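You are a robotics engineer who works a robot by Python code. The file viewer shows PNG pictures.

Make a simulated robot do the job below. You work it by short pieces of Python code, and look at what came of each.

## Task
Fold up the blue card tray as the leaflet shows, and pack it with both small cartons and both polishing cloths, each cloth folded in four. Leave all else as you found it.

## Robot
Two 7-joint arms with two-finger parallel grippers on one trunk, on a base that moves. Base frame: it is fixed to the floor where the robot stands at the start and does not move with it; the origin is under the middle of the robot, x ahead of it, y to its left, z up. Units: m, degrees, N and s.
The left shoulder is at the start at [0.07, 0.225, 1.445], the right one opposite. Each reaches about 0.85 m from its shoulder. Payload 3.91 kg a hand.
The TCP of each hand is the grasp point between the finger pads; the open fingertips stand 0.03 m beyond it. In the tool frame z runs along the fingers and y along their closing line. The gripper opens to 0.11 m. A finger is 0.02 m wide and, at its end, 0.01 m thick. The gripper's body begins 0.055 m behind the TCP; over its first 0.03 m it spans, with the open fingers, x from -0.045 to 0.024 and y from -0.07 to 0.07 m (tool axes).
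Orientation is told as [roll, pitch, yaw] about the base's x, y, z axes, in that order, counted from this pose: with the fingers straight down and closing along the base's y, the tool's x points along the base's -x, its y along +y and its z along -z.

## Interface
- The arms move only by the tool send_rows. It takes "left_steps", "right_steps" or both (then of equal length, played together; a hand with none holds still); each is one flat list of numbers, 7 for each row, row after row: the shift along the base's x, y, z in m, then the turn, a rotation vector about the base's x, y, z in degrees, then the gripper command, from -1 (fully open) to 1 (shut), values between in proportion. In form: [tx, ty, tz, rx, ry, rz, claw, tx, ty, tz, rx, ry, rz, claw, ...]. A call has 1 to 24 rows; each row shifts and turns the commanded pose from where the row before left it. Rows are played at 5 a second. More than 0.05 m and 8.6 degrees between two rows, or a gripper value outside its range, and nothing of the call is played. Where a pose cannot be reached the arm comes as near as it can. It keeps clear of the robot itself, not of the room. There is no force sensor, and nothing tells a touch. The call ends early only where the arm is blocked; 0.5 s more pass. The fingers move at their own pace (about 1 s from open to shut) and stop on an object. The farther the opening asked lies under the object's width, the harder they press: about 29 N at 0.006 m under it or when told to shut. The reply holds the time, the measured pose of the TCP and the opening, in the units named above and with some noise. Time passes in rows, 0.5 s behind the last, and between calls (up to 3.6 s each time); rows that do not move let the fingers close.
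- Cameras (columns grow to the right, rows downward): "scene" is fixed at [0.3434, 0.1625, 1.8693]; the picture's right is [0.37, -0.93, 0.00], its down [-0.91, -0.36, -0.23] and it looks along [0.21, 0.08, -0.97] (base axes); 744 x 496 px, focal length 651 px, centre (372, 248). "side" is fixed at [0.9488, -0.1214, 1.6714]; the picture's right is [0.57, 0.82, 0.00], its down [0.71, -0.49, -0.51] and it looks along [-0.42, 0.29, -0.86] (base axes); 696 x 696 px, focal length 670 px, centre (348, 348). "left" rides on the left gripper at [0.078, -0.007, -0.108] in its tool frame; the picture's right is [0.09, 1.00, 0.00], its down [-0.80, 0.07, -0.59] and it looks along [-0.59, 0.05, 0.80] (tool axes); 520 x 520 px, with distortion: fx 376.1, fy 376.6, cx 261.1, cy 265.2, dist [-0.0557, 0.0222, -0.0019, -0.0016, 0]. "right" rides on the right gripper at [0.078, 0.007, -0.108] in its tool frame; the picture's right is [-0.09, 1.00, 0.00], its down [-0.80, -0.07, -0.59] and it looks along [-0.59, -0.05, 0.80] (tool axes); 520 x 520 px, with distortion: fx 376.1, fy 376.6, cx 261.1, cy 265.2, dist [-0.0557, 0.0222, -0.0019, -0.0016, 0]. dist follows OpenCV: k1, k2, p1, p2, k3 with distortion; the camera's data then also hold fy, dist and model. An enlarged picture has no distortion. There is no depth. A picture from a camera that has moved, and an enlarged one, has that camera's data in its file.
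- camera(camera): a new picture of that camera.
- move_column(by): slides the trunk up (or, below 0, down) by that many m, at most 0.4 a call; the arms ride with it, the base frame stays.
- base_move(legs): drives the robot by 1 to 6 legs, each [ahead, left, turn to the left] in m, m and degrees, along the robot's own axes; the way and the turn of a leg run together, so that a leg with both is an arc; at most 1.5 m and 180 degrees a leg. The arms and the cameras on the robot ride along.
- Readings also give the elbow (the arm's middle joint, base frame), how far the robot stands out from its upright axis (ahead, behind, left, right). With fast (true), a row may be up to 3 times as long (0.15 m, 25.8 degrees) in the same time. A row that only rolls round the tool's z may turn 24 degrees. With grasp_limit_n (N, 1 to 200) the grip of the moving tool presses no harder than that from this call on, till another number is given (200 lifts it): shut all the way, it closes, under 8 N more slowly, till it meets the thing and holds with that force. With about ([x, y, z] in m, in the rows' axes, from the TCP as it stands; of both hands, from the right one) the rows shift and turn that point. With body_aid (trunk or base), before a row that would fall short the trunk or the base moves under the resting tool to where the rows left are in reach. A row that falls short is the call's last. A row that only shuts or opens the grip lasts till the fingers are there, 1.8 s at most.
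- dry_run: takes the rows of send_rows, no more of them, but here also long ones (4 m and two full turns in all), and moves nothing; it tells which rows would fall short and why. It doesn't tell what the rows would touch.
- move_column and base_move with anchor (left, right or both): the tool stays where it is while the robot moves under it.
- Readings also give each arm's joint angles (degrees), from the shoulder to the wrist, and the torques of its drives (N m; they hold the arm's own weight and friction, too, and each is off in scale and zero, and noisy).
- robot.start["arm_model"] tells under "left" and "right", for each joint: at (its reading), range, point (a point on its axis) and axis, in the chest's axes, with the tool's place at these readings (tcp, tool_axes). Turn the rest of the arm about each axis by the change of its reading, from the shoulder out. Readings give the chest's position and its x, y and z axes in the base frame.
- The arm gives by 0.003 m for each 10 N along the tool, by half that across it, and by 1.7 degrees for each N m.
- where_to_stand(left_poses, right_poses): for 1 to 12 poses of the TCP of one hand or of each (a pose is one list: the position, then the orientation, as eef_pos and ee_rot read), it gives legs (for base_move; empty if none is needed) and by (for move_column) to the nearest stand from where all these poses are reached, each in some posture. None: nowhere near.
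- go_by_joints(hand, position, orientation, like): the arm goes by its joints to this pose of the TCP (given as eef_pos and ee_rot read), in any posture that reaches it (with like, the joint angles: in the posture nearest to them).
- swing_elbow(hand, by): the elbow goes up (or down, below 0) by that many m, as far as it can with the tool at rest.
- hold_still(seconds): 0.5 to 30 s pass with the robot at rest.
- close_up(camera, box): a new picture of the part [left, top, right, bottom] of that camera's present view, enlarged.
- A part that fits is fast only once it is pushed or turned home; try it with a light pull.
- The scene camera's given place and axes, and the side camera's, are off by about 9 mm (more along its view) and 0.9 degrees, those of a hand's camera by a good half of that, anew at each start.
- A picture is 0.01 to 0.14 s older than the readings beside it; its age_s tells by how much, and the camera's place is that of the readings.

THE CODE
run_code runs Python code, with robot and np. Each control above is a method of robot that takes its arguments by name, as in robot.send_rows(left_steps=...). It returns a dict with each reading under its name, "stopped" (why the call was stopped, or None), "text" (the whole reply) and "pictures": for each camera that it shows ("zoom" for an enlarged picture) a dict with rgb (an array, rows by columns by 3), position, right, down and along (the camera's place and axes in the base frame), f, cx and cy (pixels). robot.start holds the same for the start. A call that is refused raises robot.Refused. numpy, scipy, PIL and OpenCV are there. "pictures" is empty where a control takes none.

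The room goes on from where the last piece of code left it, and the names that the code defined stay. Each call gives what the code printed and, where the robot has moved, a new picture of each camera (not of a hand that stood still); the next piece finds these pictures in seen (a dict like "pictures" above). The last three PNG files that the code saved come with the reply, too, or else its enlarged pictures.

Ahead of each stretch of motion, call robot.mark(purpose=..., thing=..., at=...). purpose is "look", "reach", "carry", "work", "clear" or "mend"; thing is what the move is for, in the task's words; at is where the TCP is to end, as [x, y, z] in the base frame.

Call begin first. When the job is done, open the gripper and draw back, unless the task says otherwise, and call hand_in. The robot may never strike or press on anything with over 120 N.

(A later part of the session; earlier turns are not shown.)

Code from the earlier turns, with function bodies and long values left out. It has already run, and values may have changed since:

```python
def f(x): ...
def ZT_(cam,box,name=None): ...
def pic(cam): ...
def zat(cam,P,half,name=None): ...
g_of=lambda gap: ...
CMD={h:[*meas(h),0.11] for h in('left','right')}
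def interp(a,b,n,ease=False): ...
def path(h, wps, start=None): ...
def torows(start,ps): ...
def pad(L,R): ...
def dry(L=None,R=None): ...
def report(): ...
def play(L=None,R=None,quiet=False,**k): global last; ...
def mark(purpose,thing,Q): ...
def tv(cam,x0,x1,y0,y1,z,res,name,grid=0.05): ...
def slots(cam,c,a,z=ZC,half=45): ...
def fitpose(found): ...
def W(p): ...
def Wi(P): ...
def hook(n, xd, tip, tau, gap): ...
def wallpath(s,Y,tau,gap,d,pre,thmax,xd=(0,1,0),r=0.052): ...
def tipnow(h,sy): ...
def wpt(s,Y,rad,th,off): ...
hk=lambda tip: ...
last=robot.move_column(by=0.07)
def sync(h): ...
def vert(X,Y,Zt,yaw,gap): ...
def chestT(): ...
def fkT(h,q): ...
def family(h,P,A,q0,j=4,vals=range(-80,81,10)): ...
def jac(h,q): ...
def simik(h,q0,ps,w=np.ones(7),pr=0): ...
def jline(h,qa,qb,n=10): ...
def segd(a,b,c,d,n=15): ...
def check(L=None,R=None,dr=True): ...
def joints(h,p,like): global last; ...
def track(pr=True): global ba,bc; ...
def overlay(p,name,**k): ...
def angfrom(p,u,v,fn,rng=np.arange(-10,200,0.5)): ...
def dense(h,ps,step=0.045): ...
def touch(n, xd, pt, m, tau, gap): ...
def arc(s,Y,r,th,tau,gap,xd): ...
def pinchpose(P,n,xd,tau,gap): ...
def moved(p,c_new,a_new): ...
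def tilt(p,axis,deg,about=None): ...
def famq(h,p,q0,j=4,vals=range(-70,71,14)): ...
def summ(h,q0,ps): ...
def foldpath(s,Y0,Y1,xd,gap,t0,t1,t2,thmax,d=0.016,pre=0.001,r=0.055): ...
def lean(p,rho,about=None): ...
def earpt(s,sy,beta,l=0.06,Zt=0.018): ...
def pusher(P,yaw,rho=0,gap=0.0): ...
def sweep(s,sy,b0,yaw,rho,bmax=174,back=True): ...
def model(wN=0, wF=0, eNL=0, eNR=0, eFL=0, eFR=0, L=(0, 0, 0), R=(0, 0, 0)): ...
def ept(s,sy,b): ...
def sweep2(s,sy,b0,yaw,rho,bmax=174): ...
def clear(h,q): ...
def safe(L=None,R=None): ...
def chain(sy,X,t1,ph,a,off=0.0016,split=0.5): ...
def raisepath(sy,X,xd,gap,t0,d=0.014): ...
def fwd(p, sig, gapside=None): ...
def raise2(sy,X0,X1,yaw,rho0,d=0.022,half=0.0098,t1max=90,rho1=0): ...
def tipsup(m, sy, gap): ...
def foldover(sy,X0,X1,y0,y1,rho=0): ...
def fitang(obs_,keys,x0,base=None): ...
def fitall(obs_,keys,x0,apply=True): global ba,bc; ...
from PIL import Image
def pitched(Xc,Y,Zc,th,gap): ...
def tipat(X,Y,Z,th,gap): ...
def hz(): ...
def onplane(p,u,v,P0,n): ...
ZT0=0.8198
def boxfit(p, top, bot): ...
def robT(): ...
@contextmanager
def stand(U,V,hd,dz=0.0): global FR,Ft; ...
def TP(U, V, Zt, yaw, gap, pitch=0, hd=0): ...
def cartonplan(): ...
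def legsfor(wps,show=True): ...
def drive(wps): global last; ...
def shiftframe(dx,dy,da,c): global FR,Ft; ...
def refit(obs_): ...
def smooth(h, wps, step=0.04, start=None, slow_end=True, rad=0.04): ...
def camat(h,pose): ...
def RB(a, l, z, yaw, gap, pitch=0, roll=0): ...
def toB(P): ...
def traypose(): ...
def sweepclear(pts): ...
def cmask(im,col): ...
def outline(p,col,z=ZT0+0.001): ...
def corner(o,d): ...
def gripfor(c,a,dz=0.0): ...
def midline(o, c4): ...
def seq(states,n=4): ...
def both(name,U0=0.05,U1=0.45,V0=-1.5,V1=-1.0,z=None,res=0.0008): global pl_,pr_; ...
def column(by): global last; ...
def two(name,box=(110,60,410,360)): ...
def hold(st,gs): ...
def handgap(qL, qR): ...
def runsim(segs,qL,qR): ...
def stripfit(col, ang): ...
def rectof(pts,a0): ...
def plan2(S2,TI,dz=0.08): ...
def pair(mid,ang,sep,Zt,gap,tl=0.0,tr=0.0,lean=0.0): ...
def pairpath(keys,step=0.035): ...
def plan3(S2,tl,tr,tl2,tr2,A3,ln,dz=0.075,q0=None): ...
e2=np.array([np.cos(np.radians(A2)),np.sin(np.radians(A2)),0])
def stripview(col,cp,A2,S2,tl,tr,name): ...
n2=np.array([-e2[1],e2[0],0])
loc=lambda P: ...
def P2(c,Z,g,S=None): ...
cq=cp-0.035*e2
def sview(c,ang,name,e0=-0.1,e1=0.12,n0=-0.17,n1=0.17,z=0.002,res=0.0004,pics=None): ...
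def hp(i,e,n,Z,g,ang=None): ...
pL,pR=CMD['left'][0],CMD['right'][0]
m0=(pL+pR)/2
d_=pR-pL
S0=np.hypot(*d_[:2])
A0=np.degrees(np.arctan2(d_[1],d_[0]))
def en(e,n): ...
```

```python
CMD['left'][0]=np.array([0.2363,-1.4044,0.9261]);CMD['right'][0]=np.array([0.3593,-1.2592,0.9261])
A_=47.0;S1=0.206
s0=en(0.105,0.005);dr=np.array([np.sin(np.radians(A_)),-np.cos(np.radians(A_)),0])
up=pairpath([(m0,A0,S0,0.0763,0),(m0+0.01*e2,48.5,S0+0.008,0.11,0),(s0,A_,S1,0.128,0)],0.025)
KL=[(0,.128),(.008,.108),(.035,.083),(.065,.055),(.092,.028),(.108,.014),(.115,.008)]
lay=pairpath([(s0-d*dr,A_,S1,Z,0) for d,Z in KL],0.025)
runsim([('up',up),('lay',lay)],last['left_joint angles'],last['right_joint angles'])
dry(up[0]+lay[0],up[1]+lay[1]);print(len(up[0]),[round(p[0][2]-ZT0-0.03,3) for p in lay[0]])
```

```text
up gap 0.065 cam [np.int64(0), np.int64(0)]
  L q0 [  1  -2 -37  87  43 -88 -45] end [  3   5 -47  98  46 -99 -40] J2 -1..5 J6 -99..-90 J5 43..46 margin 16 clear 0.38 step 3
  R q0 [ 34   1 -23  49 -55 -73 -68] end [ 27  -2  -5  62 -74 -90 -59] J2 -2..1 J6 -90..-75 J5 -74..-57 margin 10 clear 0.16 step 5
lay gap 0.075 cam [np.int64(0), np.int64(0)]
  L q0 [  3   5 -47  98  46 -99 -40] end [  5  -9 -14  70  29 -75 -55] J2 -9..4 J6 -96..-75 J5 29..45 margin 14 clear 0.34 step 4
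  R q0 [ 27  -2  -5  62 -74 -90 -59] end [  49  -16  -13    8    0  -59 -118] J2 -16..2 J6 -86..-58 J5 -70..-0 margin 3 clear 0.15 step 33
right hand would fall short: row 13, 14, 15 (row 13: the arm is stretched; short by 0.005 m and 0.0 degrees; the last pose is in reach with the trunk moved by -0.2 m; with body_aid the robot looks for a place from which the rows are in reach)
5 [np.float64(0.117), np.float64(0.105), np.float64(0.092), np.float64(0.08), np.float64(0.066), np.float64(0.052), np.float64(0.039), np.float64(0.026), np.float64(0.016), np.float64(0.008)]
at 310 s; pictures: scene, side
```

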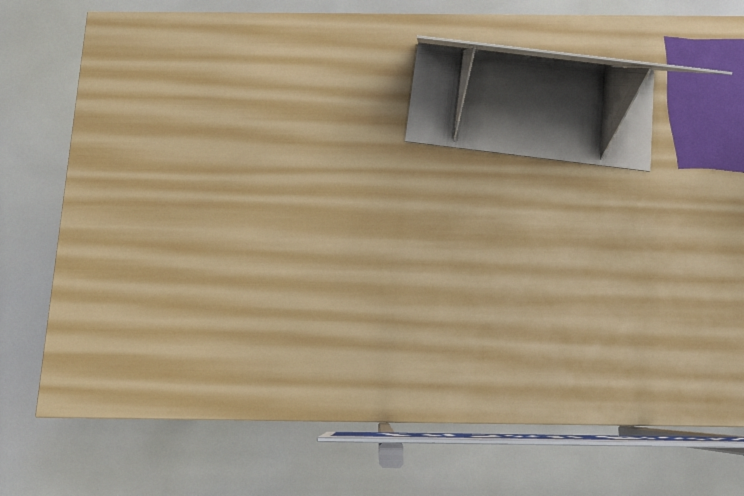

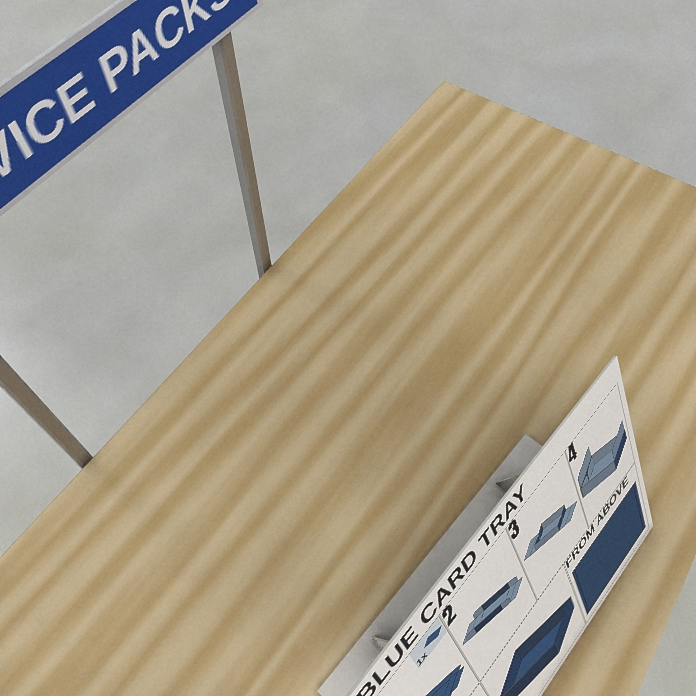

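```python
play(*up)
two('a.png',(130,60,390,320))
```

```text
t 311.6
left pos [ 0.249  -1.4292  0.9792] err mm [-0.2  0.8  1.4] rot err [-0.2  0.3  0.2] gap 0.0023 q [4.0, 5.9, -48.0, 98.0, 45.4, -99.4, -38.5] tq [7.83, -4.77, 1.61, 7.01, -0.06, 0.04, -0.04] elbow [ 0.028 -1.691  1.147]
right pos [ 0.389  -1.2799  0.9787] err mm [-0.7 -0.5  0.9] rot err [-0.1 -0.1  0.1] gap 0.0022 q [25.9, -3.4, -3.3, 64.5, -72.0, -91.9, -62.1] tq [14.55, -1.94, 0.25, 6.44, -0.06, -0.01, 0.08] elbow [ 0.477 -1.588  1.185]
at 312 s; pictures: scene, right, left, side, a.png
```

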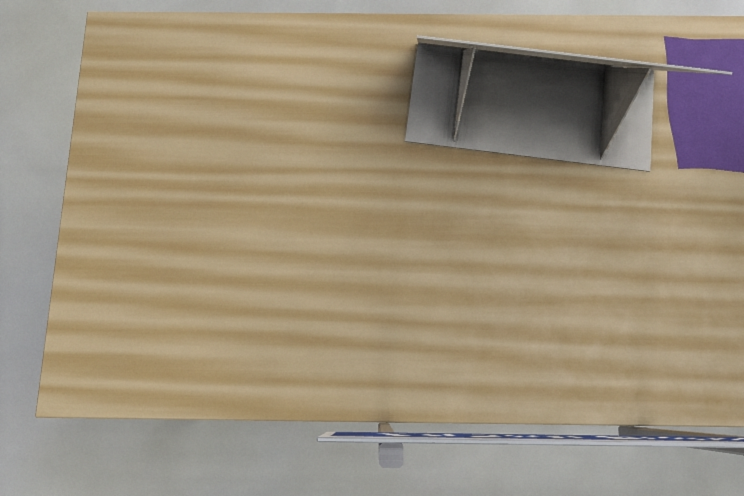

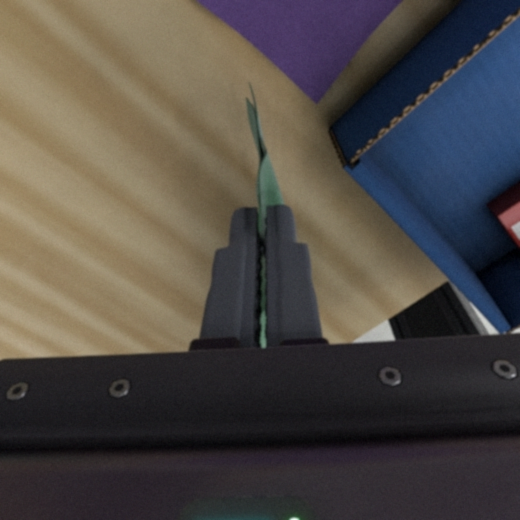

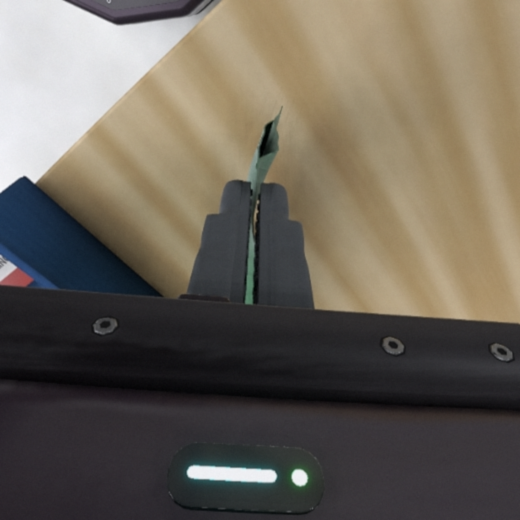

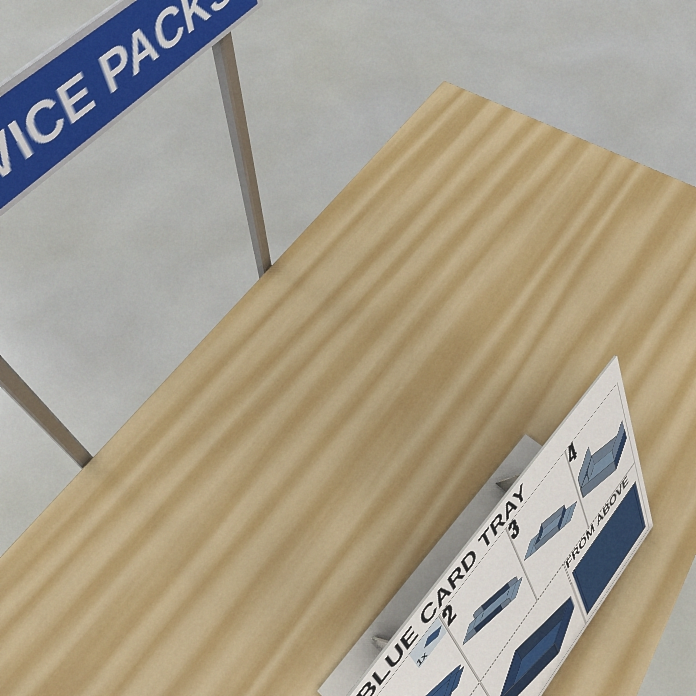

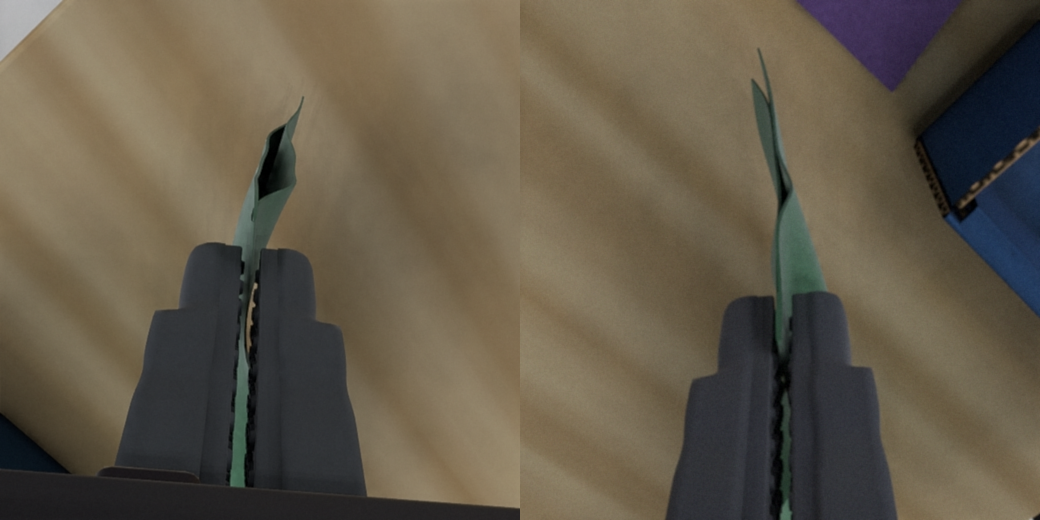

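```python
def laykeys(s0,A0_,A1_,dn,KL,S):
    out=[]
    for i,(d,Z) in enumerate(KL):
        f=min(1,i/1.0);A=A0_+(A1_-A0_)*f;dr=np.array([np.sin(np.radians(A1_)),-np.cos(np.radians(A1_)),0])
        out.append((s0-d*dr+dn*f,A,S,Z,0))
    return out
for A1_,dn_ in[(44,-0.015*n2+0.005*e2),(42,-0.02*n2+0.008*e2)]:
  ks=laykeys(s0,47,A1_,dn_,[(0,.128),(0.002,.118),(.010,.103),(.035,.081),(.072,.046),(.092,.027),(.106,.014),(.112,.008)],S1)
  l1=pairpath(ks[:5],0.025);l2=pairpath(ks[4:],0.02)
  q1,q2=runsim([('l1',l1)],last['left_joint angles'],last['right_joint angles']);dry(*l1)
  for dz in(-0.10,-0.12):
    with stand(*robT(),dz):
        runsim([('l2 %.2f'%dz,([l1[0][-1]]*4+l2[0],[l1[1][-1]]*4+l2[1]))],q1,q2)
    sh=lambda ps:[[p[0]-[0,0,dz],p[1],p[2]] for p in ps]
    dry(l1[0]+sh([l1[0][-1]]+l2[0]),l1[1]+sh([l1[1][-1]]+l2[1]))
```

```text
l1 gap 0.070 cam [np.int64(0), np.int64(0)]
  L q0 [  4   6 -48  98  45 -99 -38] end [ -1  -4 -24  83  35 -82 -55] J2 -4..6 J6 -97..-82 J5 35..45 margin 18 clear 0.37 step 5
  R q0 [ 26  -3  -3  64 -72 -92 -62] end [ 40  -3 -29  34 -41 -65 -72] J2 -3..1 J6 -90..-65 J5 -70..-41 margin 14 clear 0.17 step 7
every row is in reach
l2 -0.10 gap 0.081 cam [np.int64(0), np.int64(0)]
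  L q0 [ -1  -4 -24  83  35 -82 -55] end [  3   1 -25  91  38 -94 -57] J2 1..6 J6 -101..-94 J5 38..40 margin 14 clear 0.35 step 19
  R q0 [ 40  -3 -29  34 -41 -65 -72] end [ 46  -7 -24  33 -45 -72 -70] J2 -7..-5 J6 -88..-72 J5 -62..-45 margin 16 clear 0.17 step 23
every row is in reach
l2 -0.12 gap 0.078 cam [np.int64(0), np.int64(0)]
  L q0 [ -1  -4 -24  83  35 -82 -55] end [  4   3 -27  94  39 -98 -56] J2 3..8 J6 -105..-98 J5 39..40 margin 10 clear 0.35 step 23
  R q0 [ 40  -3 -29  34 -41 -65 -72] end [ 45  -7 -21  37 -49 -77 -67] J2 -8..-6 J6 -94..-77 J5 -66..-49 margin 15 clear 0.17 step 28
every row is in reach
l1 gap 0.074 cam [np.int64(0), np.int64(0)]
  L q0 [  4   6 -48  98  45 -99 -38] end [ -2  -4 -24  84  34 -82 -57] J2 -4..6 J6 -98..-82 J5 34..44 margin 17 clear 0.37 step 4
  R q0 [ 26  -3  -3  64 -72 -92 -62] end [ 38  -2 -29  37 -43 -66 -69] J2 -3..1 J6 -91..-66 J5 -71..-43 margin 13 clear 0.17 step 6
every row is in reach
l2 -0.10 gap 0.082 cam [np.int64(0), np.int64(0)]
  L q0 [ -2  -4 -24  84  34 -82 -57] end [  3   1 -25  91  37 -94 -59] J2 1..7 J6 -101..-94 J5 37..40 margin 14 clear 0.35 step 19
  R q0 [ 38  -2 -29  37 -43 -66 -69] end [ 44  -6 -24  36 -47 -74 -67] J2 -6..-5 J6 -89..-74 J5 -63..-47 margin 17 clear 0.17 step 23
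every row is in reach
l2 -0.12 gap 0.079 cam [np.int64(0), np.int64(0)]
  L q0 [ -2  -4 -24  84  34 -82 -57] end [  4   3 -27  94  38 -98 -58] J2 3..8 J6 -105..-98 J5 38..40 margin 10 clear 0.35 step 22
  R q0 [ 38  -2 -29  37 -43 -66 -69] end [ 43  -6 -20  40 -51 -78 -64] J2 -9..-6 J6 -95..-78 J5 -66..-51 margin 14 clear 0.17 step 29
every row is in reach
at 313 s; pictures: scene, side
```

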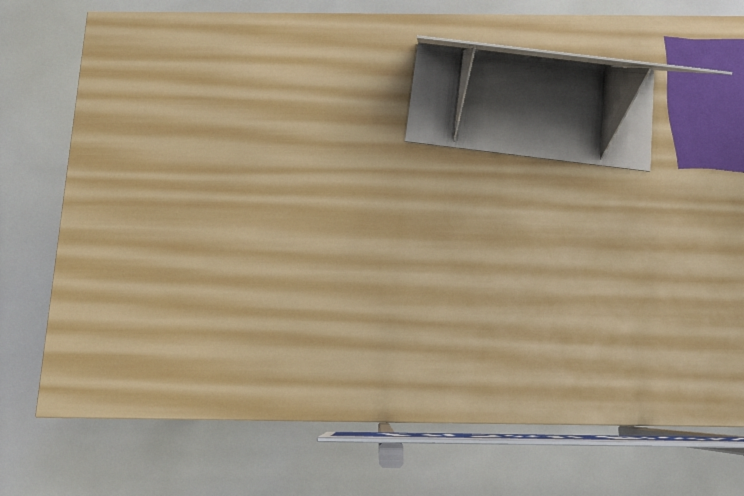

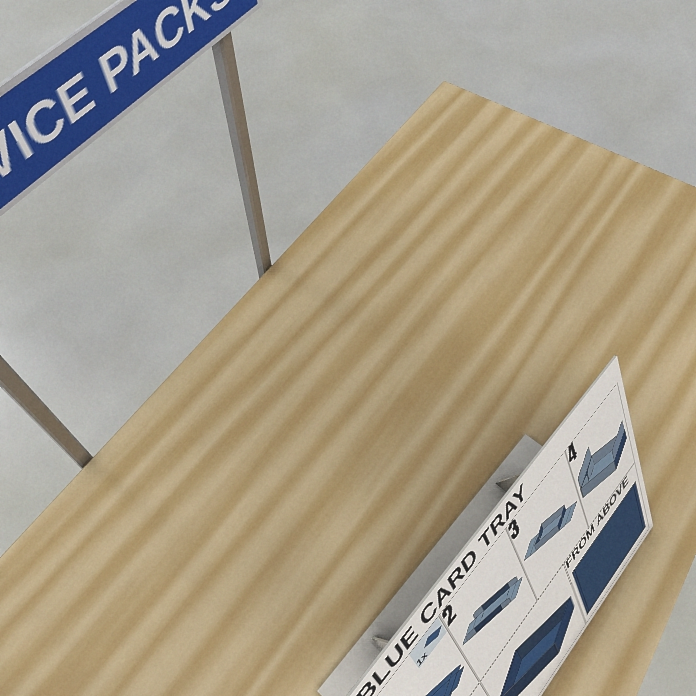

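```python
A1_=45.0;dn_=-0.012*n2+0.008*e2
ks=laykeys(s0,47,A1_,dn_,[(0,.128),(0.0,.119),(.018,.104),(.042,.083),(.077,.047),(.097,.027),(.110,.014),(.116,.008)],S1)
l1=pairpath(ks[:5],0.022);l2=pairpath(ks[4:],0.02)
safe(*l1);play(*l1)
sview(cq,-43,'a.png',e0=-0.04,e1=0.18)
```

```text
left n 8 clear 0.368 table 0.207 end q [ -1.  -4. -24.  83.  35. -82. -54.] elbow [ 0.08 -1.71  1.15] margin [ 64.  19. 100.  46.  39.  18. 118.] maxstep 4.0 cam []
right n 8 clear 0.162 table 0.207 end q [ 41.  -4. -29.  32. -40. -64. -74.] elbow [ 0.47 -1.53  1.23] margin [ 90.  19. 118.  30.  13.  24.  98.] maxstep 6.0 cam []
t 315.4
left pos [ 0.19   -1.3867  0.8979] err mm [0.2 0.7 1.1] rot err [0.1 0.4 0.2] gap 0.0023 q [-1.1, -3.4, -25.8, 83.9, 34.9, -83.0, -52.2] tq [7.55, -3.36, -0.29, 7.72, 0.11, 0.04, 0.06] elbow [ 0.069 -1.714  1.146]
right pos [ 0.3352 -1.242   0.8977] err mm [-0.3 -0.3  0.9] rot err [-0.2 -0.1  0.2] gap 0.0022 q [39.9, -3.0, -29.2, 34.1, -42.1, -65.5, -72.4] tq [16.95, -3.94, 1.72, 6.14, -0.07, 0.03, 0.08] elbow [ 0.472 -1.531  1.227]
at 315 s; pictures: scene, right, left, side, a.png
```

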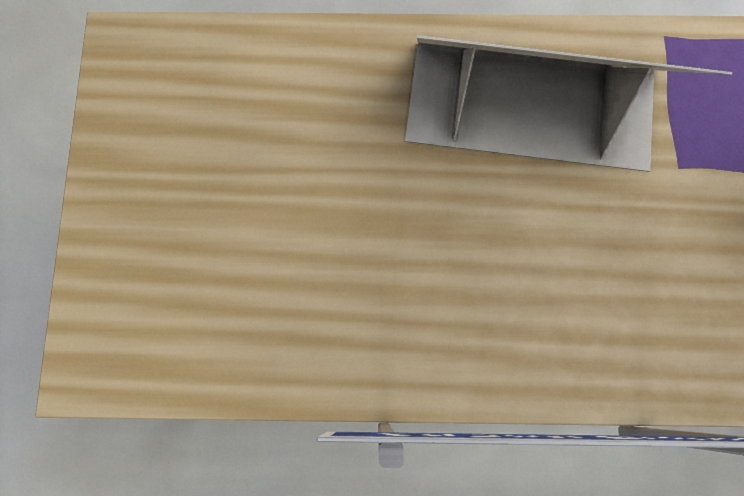

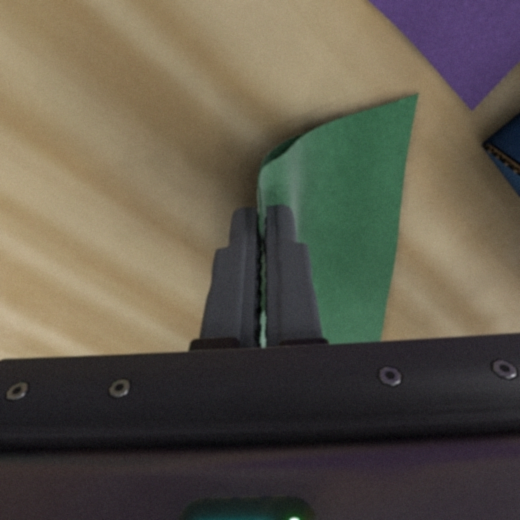

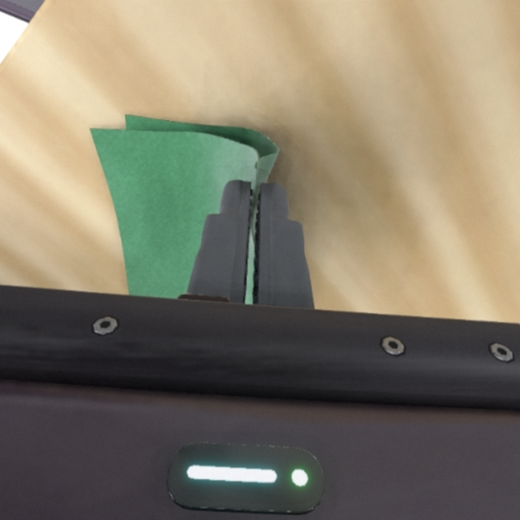

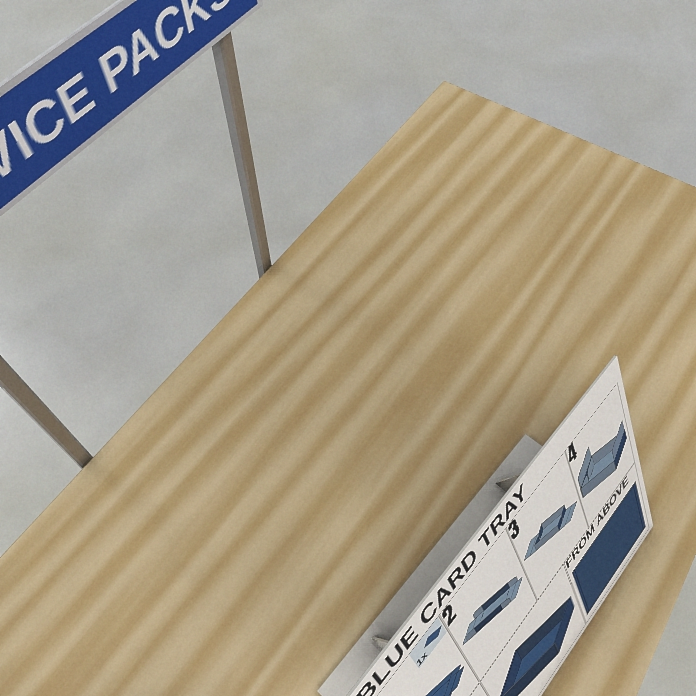

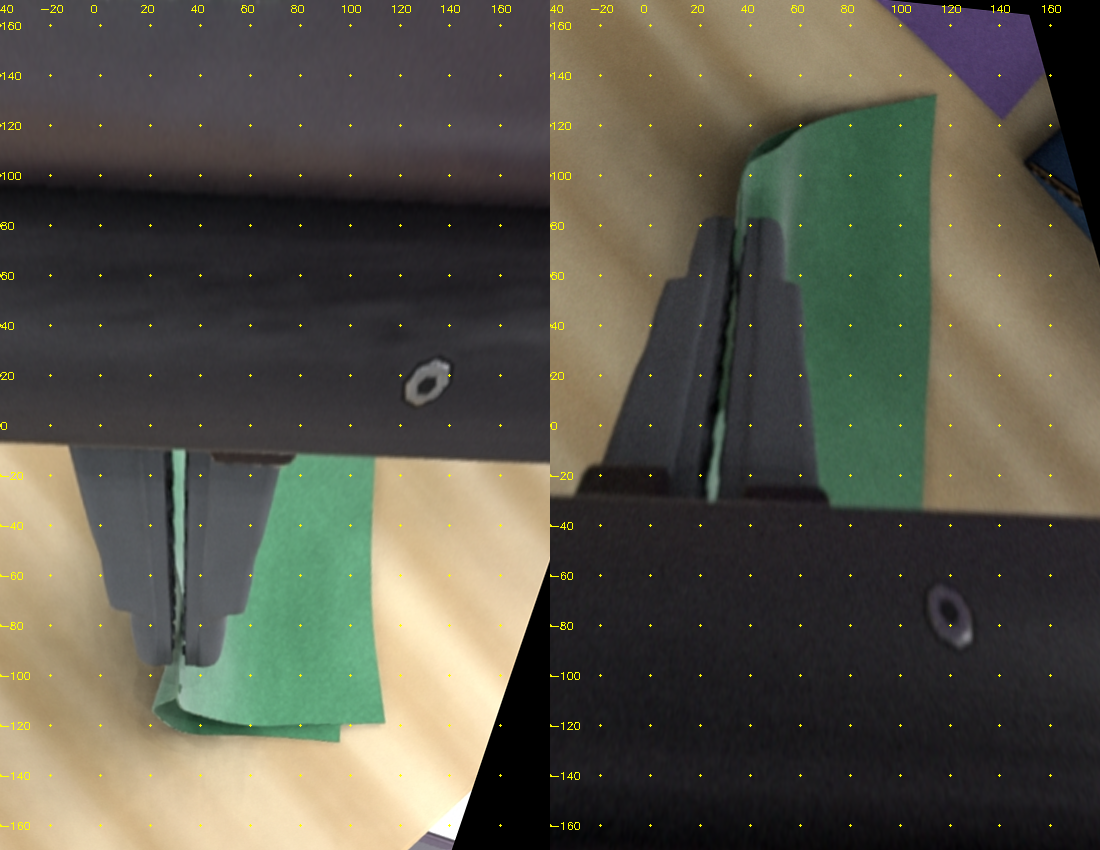

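```python
def acolumn(by):
    global last
    last=robot.move_column(by=by,anchor='both');print('stopped',last['stopped'],'chest',last['chest position']);report()
acolumn(-0.11)
ks2=laykeys(s0+dn_,45,45,0*e2,[(.077,.047),(.098,.031),(.122,.016),(.128,.012)],S1)
l2=pairpath(ks2,0.02);safe(*l2);play(*l2)
sview(cq,-43,'a.png',e0=-0.06,e1=0.16)
```

```text
stopped None chest [1.1076, -0.8516, 1.3363]
left pos [ 0.1896 -1.3867  0.8986] err mm [-0.2  0.6  1.8] rot err [0.1 0.4 0.2] gap 0.0023 q [5.3, 8.3, -37.8, 101.3, 42.6, -103.9, -47.5] tq [8.52, -3.02, 2.14, 7.21, 0.03, 0.05, -0.05] elbow [ 0.012 -1.681  1.041]
right pos [ 0.3346 -1.2421  0.8978] err mm [-0.9 -0.4  1. ] rot err [-0.2 -0.1  0.2] gap 0.0022 q [35.1, -7.5, -8.3, 54.9, -63.0, -91.5, -62.6] tq [16.47, -3.58, 0.4, 6.62, -0.07, 0.02, 0.08] elbow [ 0.454 -1.549  1.105]
left n 5 clear 0.337 table 0.159 end q [  5.   2. -25.  91.  40. -96. -58.] elbow [ 0.04 -1.68  1.04] margin [ 71.  25. 112.  45.  42.  13. 114.] maxstep 3.0 cam []
right n 5 clear 0.161 table 0.172 end q [ 49.  -9. -23.  29. -42. -73. -73.] elbow [ 0.44 -1.5   1.15] margin [104.  14. 124.  27.  25.  28.  99.] maxstep 6.0 cam []
t 320.0
left pos [ 0.154  -1.3498  0.8629] err mm [0.2 1.5 1.1] rot err [-0.1  0.2  0.2] gap 0.0023 q [5.2, 2.6, -26.2, 91.7, 39.2, -96.8, -56.4] tq [9.65, -2.5, 0.91, 6.8, -0.03, -0.01, 0.05] elbow [ 0.038 -1.68   1.039]
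right pos [ 0.2989 -1.2053  0.8632] err mm [-0.6  0.4  1.4] rot err [-0.2 -0.1  0.2] gap 0.0022 q [47.6, -8.7, -22.6, 31.2, -44.1, -74.2, -72.0] tq [17.48, -3.46, 1.6, 6.4, -0.12, -0.09, 0.1] elbow [ 0.444 -1.505  1.151]
at 320 s; pictures: scene, right, left, side, a.png
```

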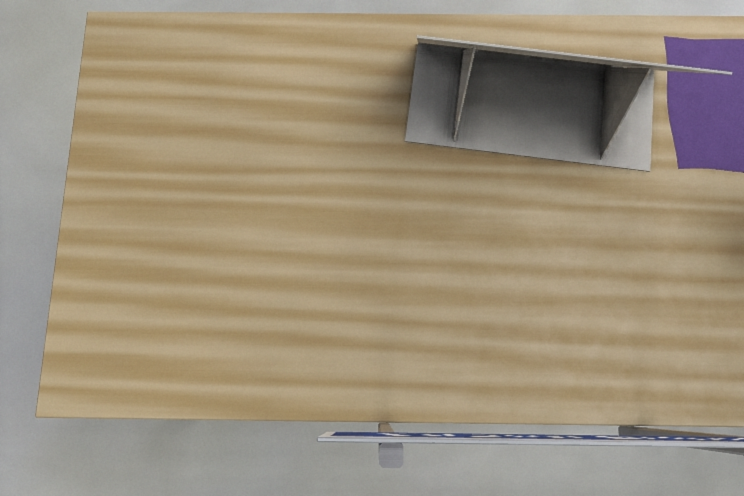

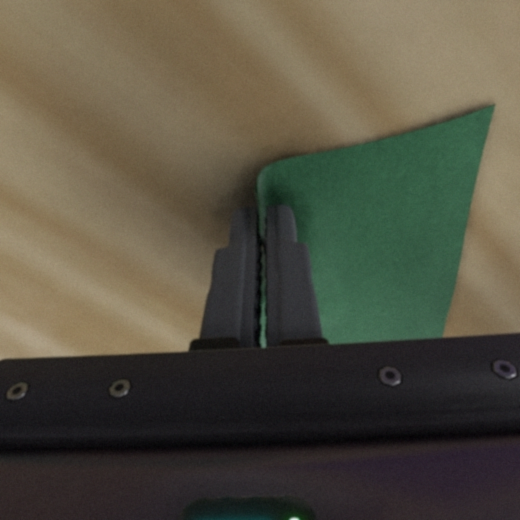

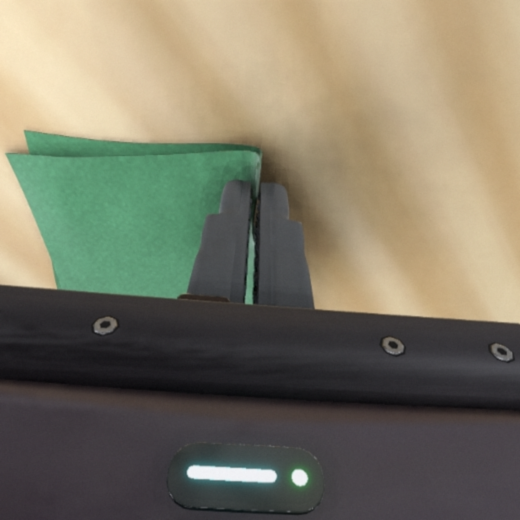

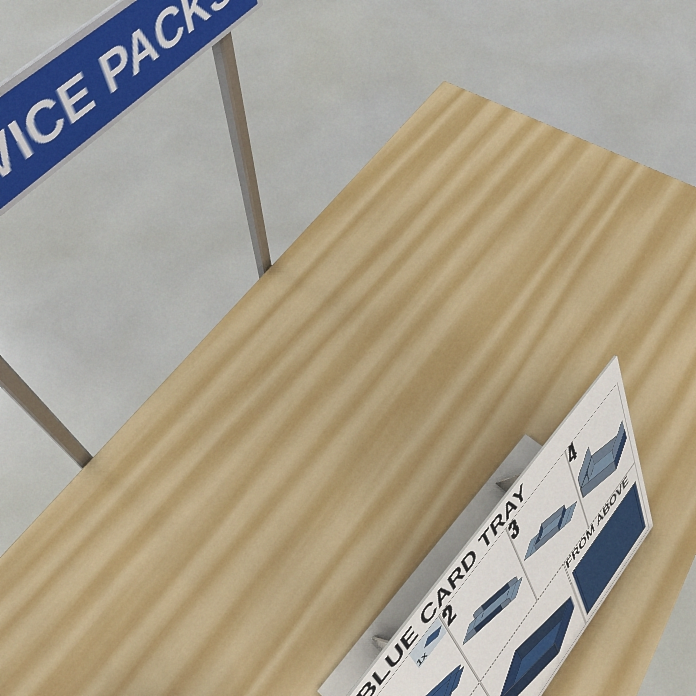

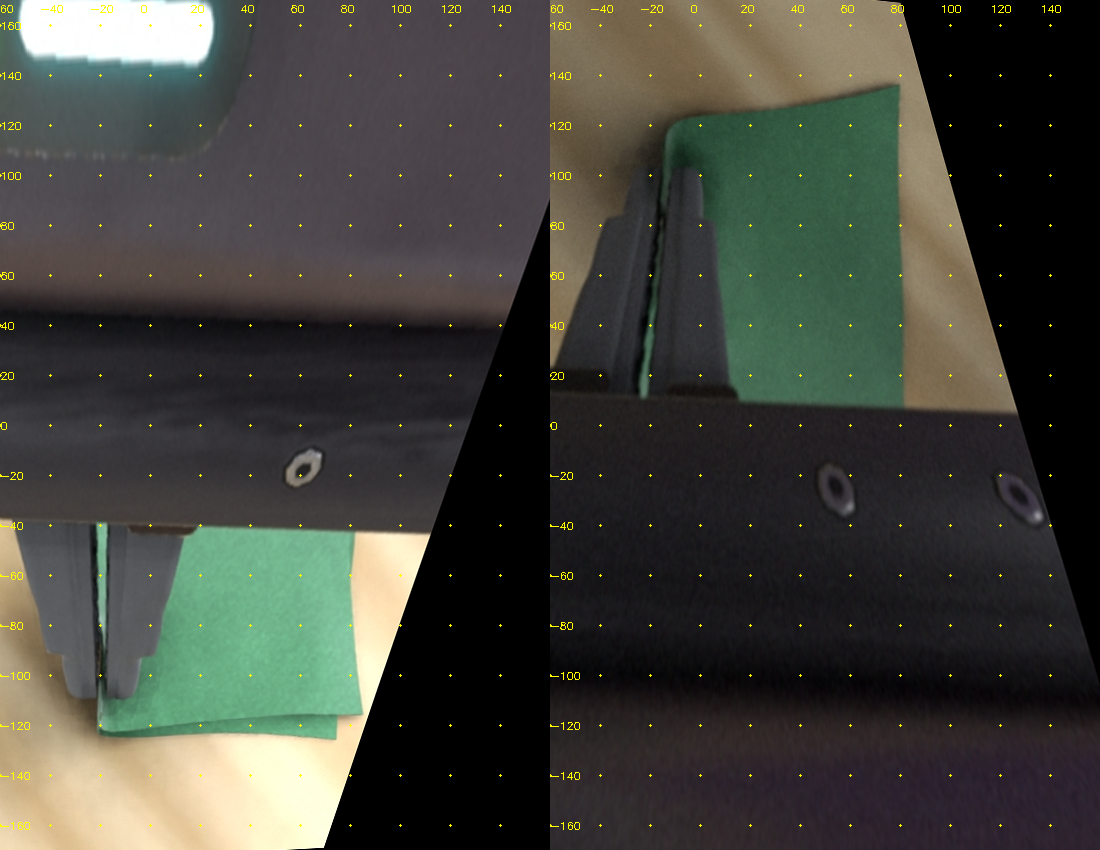

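```python
b0=s0+dn_;d45=np.array([np.sin(np.radians(45)),-np.cos(np.radians(45)),0]);n45=np.array([np.cos(np.radians(45)),np.sin(np.radians(45)),0])
def rel(d,Z,g,n=0,A=45): return pair(b0-d*d45+n*n45,A,S1,Z,g)
rows=[rel(.133,.007,0),rel(.136,.004,0),rel(.142,.003,.012),rel(.149,.0022,.024),rel(.157,.002,.024),rel(.165,.003,.024),rel(.169,.012,.024),rel(.165,.03,.03)]
br=([r[0] for r in rows],[r[1] for r in rows])
runsim([('brush',br)],last['left_joint angles'],last['right_joint angles']);dry(*br)
for dz in(-0.04,-0.06):
    with stand(*robT(),dz): runsim([('brush %.2f'%dz,br)],last['left_joint angles'],last['right_joint angles'])
    sh=lambda ps:[[p[0]-[0,0,dz],p[1],p[2]] for p in ps]
    dry(sh(br[0]),sh(br[1]))
```

```text
brush gap 0.080 cam [np.int64(0), np.int64(0)]
  L q0 [  5   3 -26  92  39 -97 -56] end [  9   2 -21  90  37 -99 -60] J2 -0..2 J6 -99..-94 J5 36..38 margin 16 clear 0.30 step 3
  R q0 [ 48  -9 -23  31 -44 -74 -72] end [  51  -18  -14   24    0  -77 -114] J2 -20..-10 J6 -77..-66 J5 -40..0 margin 3 clear 0.15 step 15
right hand would fall short: row 6 (row 6: the arm is stretched; short by 0.004 m and 0.0 degrees; another posture of the arm reaches the last pose; with body_aid the robot looks for a place from which the rows are in reach)
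brush -0.04 gap 0.082 cam [np.int64(0), np.int64(0)]
  L q0 [  5   3 -26  92  39 -97 -56] end [  11    6  -24   96   38 -106  -58] J2 4..6 J6 -106..-101 J5 38..39 margin 9 clear 0.30 step 6
  R q0 [ 48  -9 -23  31 -44 -74 -72] end [ 57 -14 -19  22 -41 -77 -74] J2 -15..-9 J6 -80..-72 J5 -48..-33 margin 8 clear 0.15 step 8
every row is in reach
brush -0.06 gap 0.082 cam [np.int64(0), np.int64(0)]
  L q0 [  5   3 -26  92  39 -97 -56] end [  12    8  -25   98   38 -110  -56] J2 6..8 J6 -110..-105 J5 38..39 margin 5 clear 0.30 step 9
  R q0 [ 48  -9 -23  31 -44 -74 -72] end [ 56 -13 -16  27 -45 -81 -72] J2 -14..-10 J6 -84..-76 J5 -52..-39 margin 9 clear 0.15 step 10
every row is in reach
at 320 s; pictures: scene, side
```

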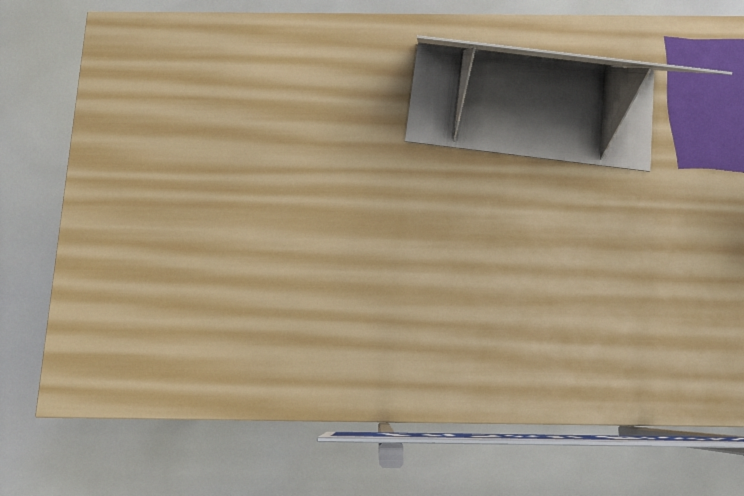

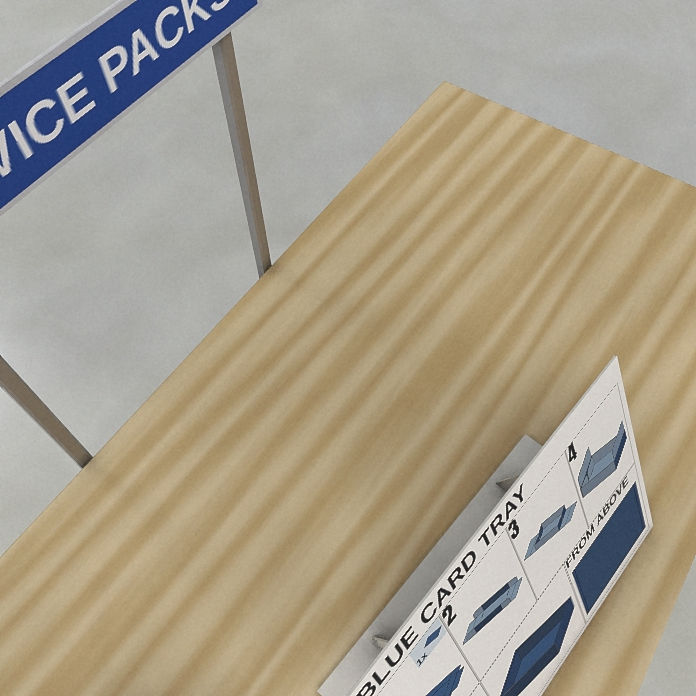

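```python
def rel(d,Z,g,ln=0,n=0,A=45): return pair(b0-d*d45+n*n45,A,S1,Z+(g/2+0.007)*np.sin(np.radians(ln)),g,0,0,ln)
rows=[rel(.132,.008,0,0,-0.003),rel(.135,.005,0,1,-0.005),rel(.141,.004,.012,3,-.005),rel(.148,.003,.024,6,-.005),rel(.156,.0022,.024,9,-.005),rel(.164,.0025,.024,11,-.005),rel(.169,.005,.024,12,-.005),rel(.168,.015,.026,12,-.005),rel(.155,.03,.034,9,-.005)]
br=([r[0] for r in rows],[r[1] for r in rows])
q1,q2=runsim([('brush',br)],last['left_joint angles'],last['right_joint angles']);dry(*br)
print([np.round(p[1][:,2],2) for p in br[0][-3:]],-d45)
cg=en(0.015,-0.002)
for tl,tr in[(0,8),(4,6),(0,13)]:
    re=pairpath([(b0-.155*d45-0.005*n45,45,S1,0.034,0.034,0,0,9),(cg-0.01*e2,25,0.205,0.05,0.05,0,0,5),(cg,0,0.20,0.055,0.06,0,2),(cg,-35,0.15,0.045,0.07,tl,tr*0.7),(cg,-45,0.11,0.035,0.07,tl,tr),(cg,-45,0.11,0.0,0.07,tl,tr)],0.03)
    runsim([('re',re)],q1,q2);dry(br[0]+re[0],br[1]+re[1])
```

```text
brush gap 0.082 cam [np.int64(0), np.int64(0)]
  L q0 [  5   3 -26  92  39 -97 -56] end [  7  10 -33  96  42 -96 -52] J2 2..10 J6 -96..-89 J5 39..42 margin 19 clear 0.33 step 4
  R q0 [ 48  -9 -23  31 -44 -74 -72] end [ 44  -7 -23  40 -45 -70 -70] J2 -10..-7 J6 -72..-61 J5 -45..-39 margin 13 clear 0.16 step 6
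every row is in reach
[array([-0.15,  0.15, -0.98]), array([-0.15,  0.15, -0.98]), array([-0.11,  0.11, -0.99])] [-0.7071  0.7071 -0.    ]
re gap 0.015 cam [np.int64(0), np.int64(3)]
  L q0 [  7  10 -33  96  42 -96 -52] end [  22   -7  -17   66    0  -89 -115] J2 -7..10 J6 -101..-89 J5 -0..40 margin 14 clear 0.25 step 5
  R q0 [ 44  -7 -23  40 -45 -70 -70] end [  7  -4 -22  84 -24 -85   0] J2 -11..-4 J6 -101..-73 J5 -53..-24 margin 12 clear 0.16 step 6
every row is in reach
re gap 0.019 cam [np.int64(0), np.int64(4)]
  L q0 [  7  10 -33  96  42 -96 -52] end [  23   -9  -12   64   -1  -90 -118] J2 -9..10 J6 -101..-90 J5 -1..40 margin 14 clear 0.24 step 5
  R q0 [ 44  -7 -23  40 -45 -70 -70] end [  9  -5 -23  83 -24 -86   1] J2 -11..-5 J6 -101..-73 J5 -53..-24 margin 12 clear 0.16 step 6
every row is in reach
re gap 0.033 cam [np.int64(0), np.int64(2)]
  L q0 [  7  10 -33  96  42 -96 -52] end [  22   -7  -17   66    0  -89 -115] J2 -7..10 J6 -101..-89 J5 -0..40 margin 14 clear 0.25 step 5
  R q0 [ 44  -7 -23  40 -45 -70 -70] end [  4  -3 -21  88 -24 -80  -1] J2 -12..-3 J6 -101..-73 J5 -53..-24 margin 11 clear 0.16 step 6
every row is in reach
at 320 s; pictures: scene, side
```

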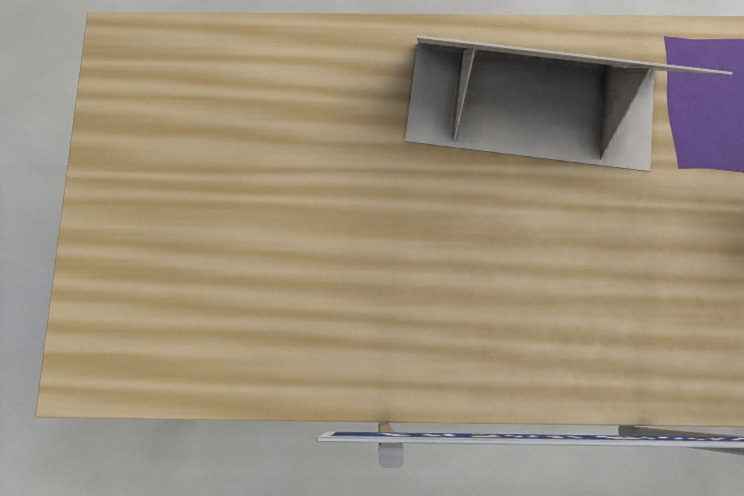

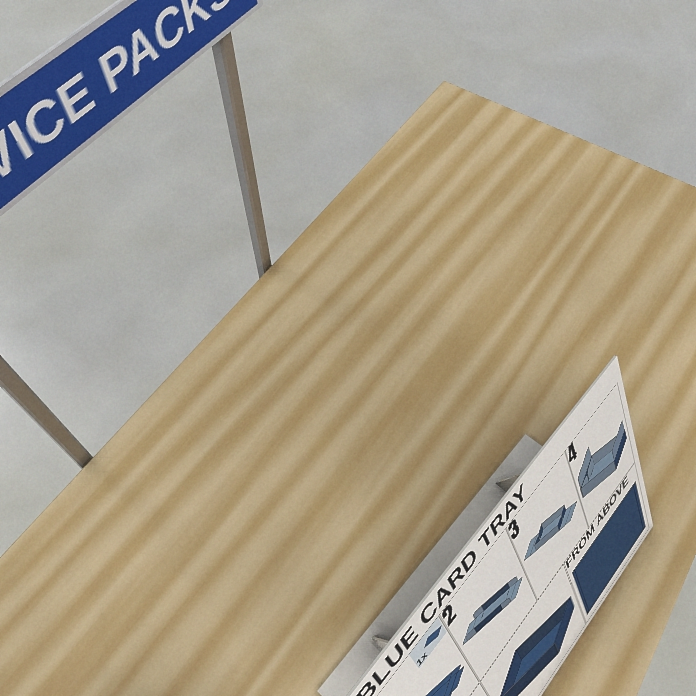

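```python
rows=[rel(.132,.008,0,0,-0.003),rel(.135,.0055,0,0,-0.005),rel(.135,.0055,0.02,0,-0.005),rel(.142,.004,.02,3,-.005),rel(.149,.003,.02,6,-.005),rel(.156,.0022,.02,9,-.005),rel(.163,.0025,.02,11,-.005),rel(.168,.005,.02,12,-.005),rel(.167,.014,.02,12,-.005)]
br=([r[0] for r in rows],[r[1] for r in rows]);safe(*br)
mark('work','green polishing cloth',br[1][-1][0]);play(*br)
sview(cq,-43,'a.png',e0=-0.1,e1=0.12)
```

```text
left n 9 clear 0.329 table 0.151 end q [  7.  10. -34.  93.  42. -91. -52.] elbow [ 0.   -1.67  1.04] margin [ 70.  24. 113.  51.  42.  19. 113.] maxstep 3.0 cam []
right n 9 clear 0.166 table 0.162 end q [ 45.  -7. -25.  37. -41. -63. -73.] elbow [ 0.45 -1.51  1.14] margin [111.  12. 121.  23.  43.  43.  97.] maxstep 4.0 cam []
t 322.7
left pos [ 0.1268 -1.331   0.8669] err mm [-0.3  0.7  0.2] rot err [-0.   0.1  0.1] gap 0.0204 q [7.3, 10.8, -34.4, 93.3, 41.5, -91.4, -51.0] tq [10.33, -1.56, 2.55, 6.94, 0.06, 0.19, -0.02] elbow [-0.002 -1.671  1.044]
right pos [ 0.2729 -1.1862  0.8682] err mm [ 0.1 -0.2  1.5] rot err [-0.   0.1  0.1] gap 0.0202 q [43.7, -6.5, -25.0, 39.1, -42.2, -63.8, -71.7] tq [17.41, -3.71, 2.22, 6.71, -0.11, 0.07, 0.12] elbow [ 0.455 -1.517  1.134]
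at 323 s; pictures: scene, right, left, side, a.png
```

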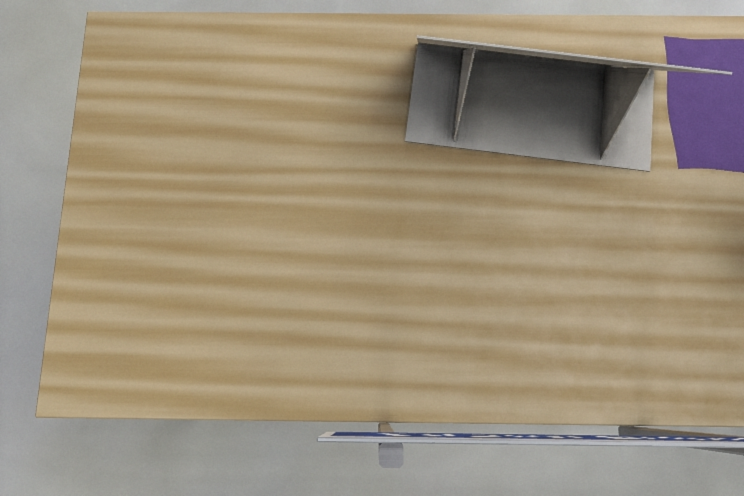

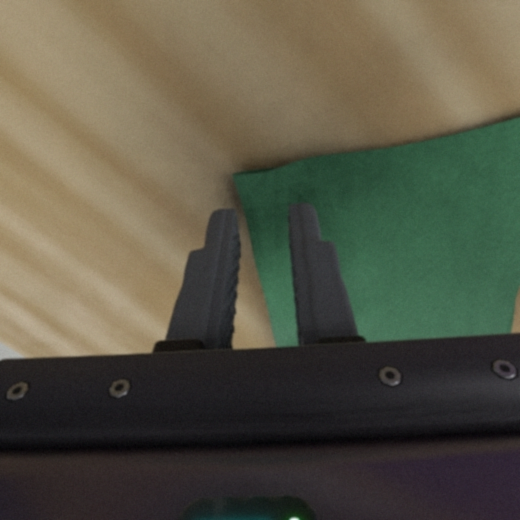

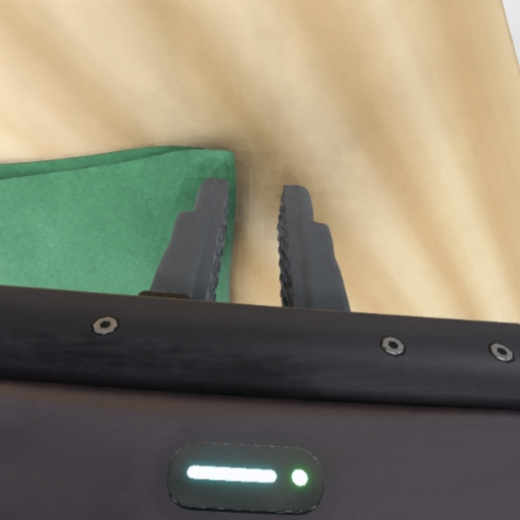

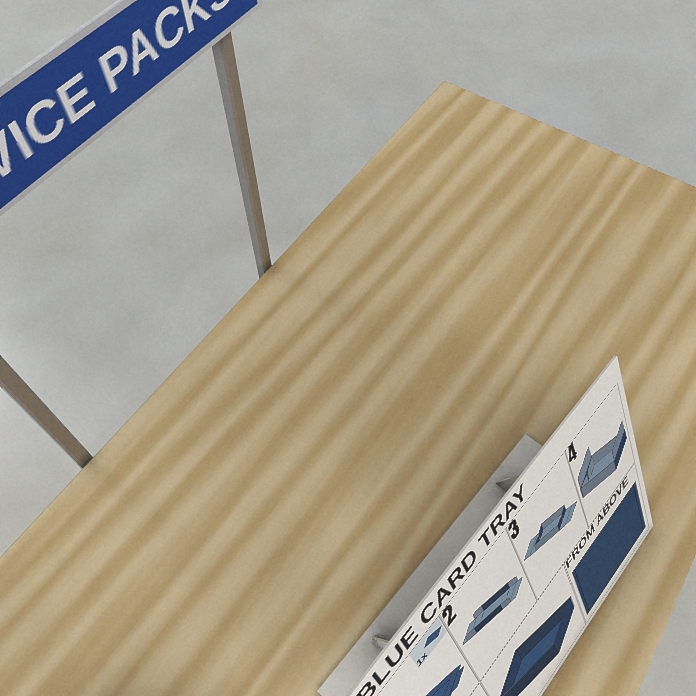

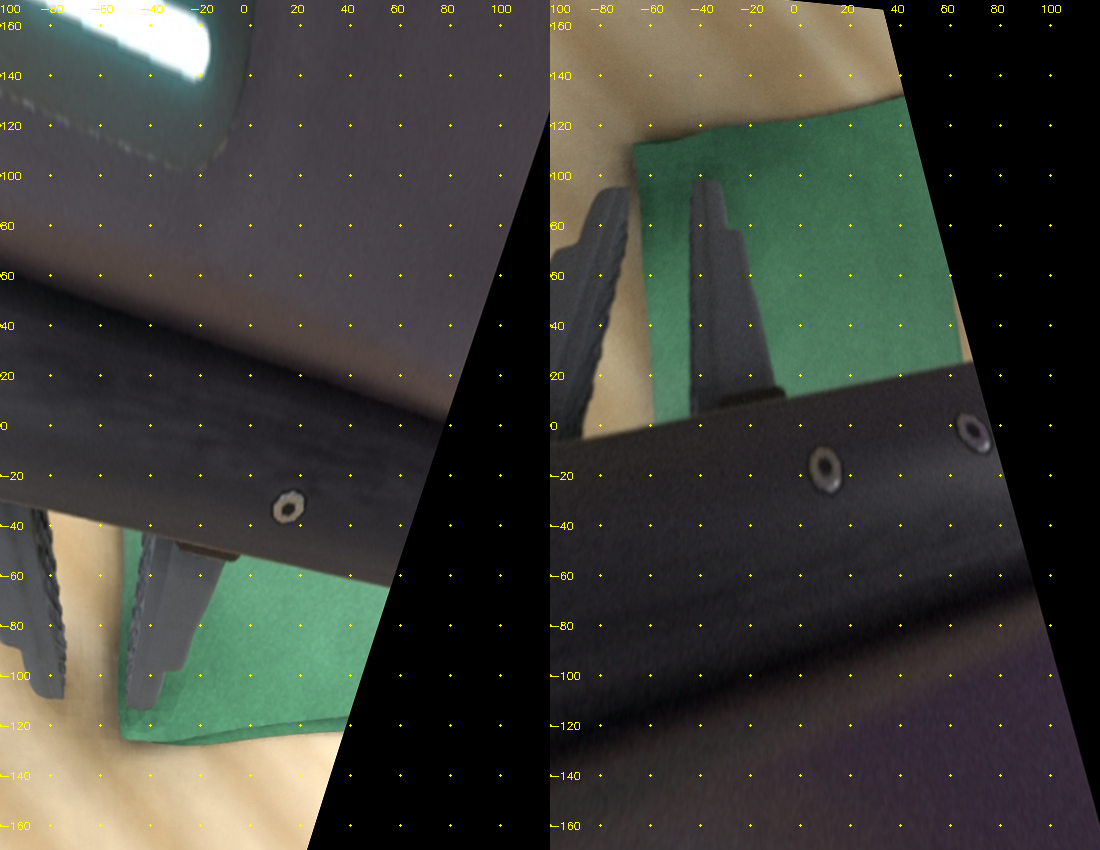

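```python
cg=en(0.004,0.001);AG=-40;SG=0.11
mark('reach','green polishing cloth',pair(cg,AG,SG,0.03,0.07,0,10)[1][0])
column(0.032)
Zn=(CMD['left'][0][2]+CMD['right'][0][2])/2+0.03*CMD['left'][1][2,2]-ZT0;print(Zn)
re=pairpath([(b0-.167*d45-0.005*n45,45,S1,Zn,0.02,0,0,12),(cg-0.01*e2,25,0.205,0.052,0.04,0,0,5),(cg,0,0.20,0.052,0.06,0,2),(cg,-32,0.15,0.042,0.07,0,8),(cg,AG,SG,0.035,0.07,0,11)],0.03)
runsim([('re',re)],last['left_joint angles'],last['right_joint angles']);safe(*re);play(*re)
sview(cg,AG,'a.png',e0=-0.1,e1=0.1)
```

```text
stopped None chest [1.1069, -0.8508, 1.367]
left pos [ 0.127  -1.3308  0.8985] err mm [-0.3  0.7  0.2] rot err [-0.1  0.1  0.1] gap 0.0204 q [7.7, 10.8, -35.1, 93.1, 44.3, -91.8, -53.1] tq [10.28, -0.7, 1.91, 7.45, 0.24, 0.09, 0.07] elbow [-0.002 -1.668  1.075]
right pos [ 0.2725 -1.1857  0.8992] err mm [ 0.1 -0.2  1.5] rot err [-0.1  0.1  0.1] gap 0.0202 q [43.7, -6.6, -24.7, 39.2, -42.1, -64.1, -71.9] tq [17.26, -4.22, 2.2, 7.24, -0.15, 0.07, 0.15] elbow [ 0.454 -1.517  1.165]
0.04883449874390189
re gap 0.028 cam [np.int64(0), np.int64(0)]
  L q0 [  8  11 -35  93  44 -92 -53] end [  22   -7  -16   66   -1  -89 -111] J2 -7..9 J6 -95..-89 J5 -1..42 margin 16 clear 0.24 step 5
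  R q0 [ 44  -7 -25  39 -42 -64 -72] end [  7  -6 -20  84 -20 -83 -11] J2 -8..-4 J6 -93..-67 J5 -46..-20 margin 15 clear 0.15 step 5
left n 17 clear 0.244 table 0.191 end q [  22.   -7.  -16.   66.   -1.  -89. -111.] elbow [ 0.09 -1.59  1.1 ] margin [ 72.  16. 115.  51.  42.  20.  61.] maxstep 5.0 cam []
right n 17 clear 0.155 table 0.186 end q [  7.  -6. -20.  84. -20. -83. -11.] elbow [ 0.46 -1.68  1.07] margin [ 73.  15. 123.  40.  38.  22. 103.] maxstep 5.0 cam []
t 328.1
left pos [ 0.2008 -1.2524  0.8852] err mm [0.1 1.  0.4] rot err [-0.2  0.1  0. ] gap 0.0693 q [22.2, -6.4, -15.5, 66.7, -3.6, -89.7, -108.2] tq [14.03, -3.99, 0.18, 7.77, 0.07, 0.04, 0.04] elbow [ 0.084 -1.597  1.099]
right pos [ 0.2899 -1.3279  0.8864] err mm [ 0.5 -0.1  2.2] rot err [-0.   0.1  0.2] gap 0.0702 q [6.5, -5.9, -19.1, 85.1, -22.1, -83.1, -10.1] tq [9.75, -5.34, -0.3, 7.28, -0.13, 0.11, 0.13] elbow [ 0.456 -1.683  1.073]
at 328 s; pictures: scene, right, left, side, a.png
```

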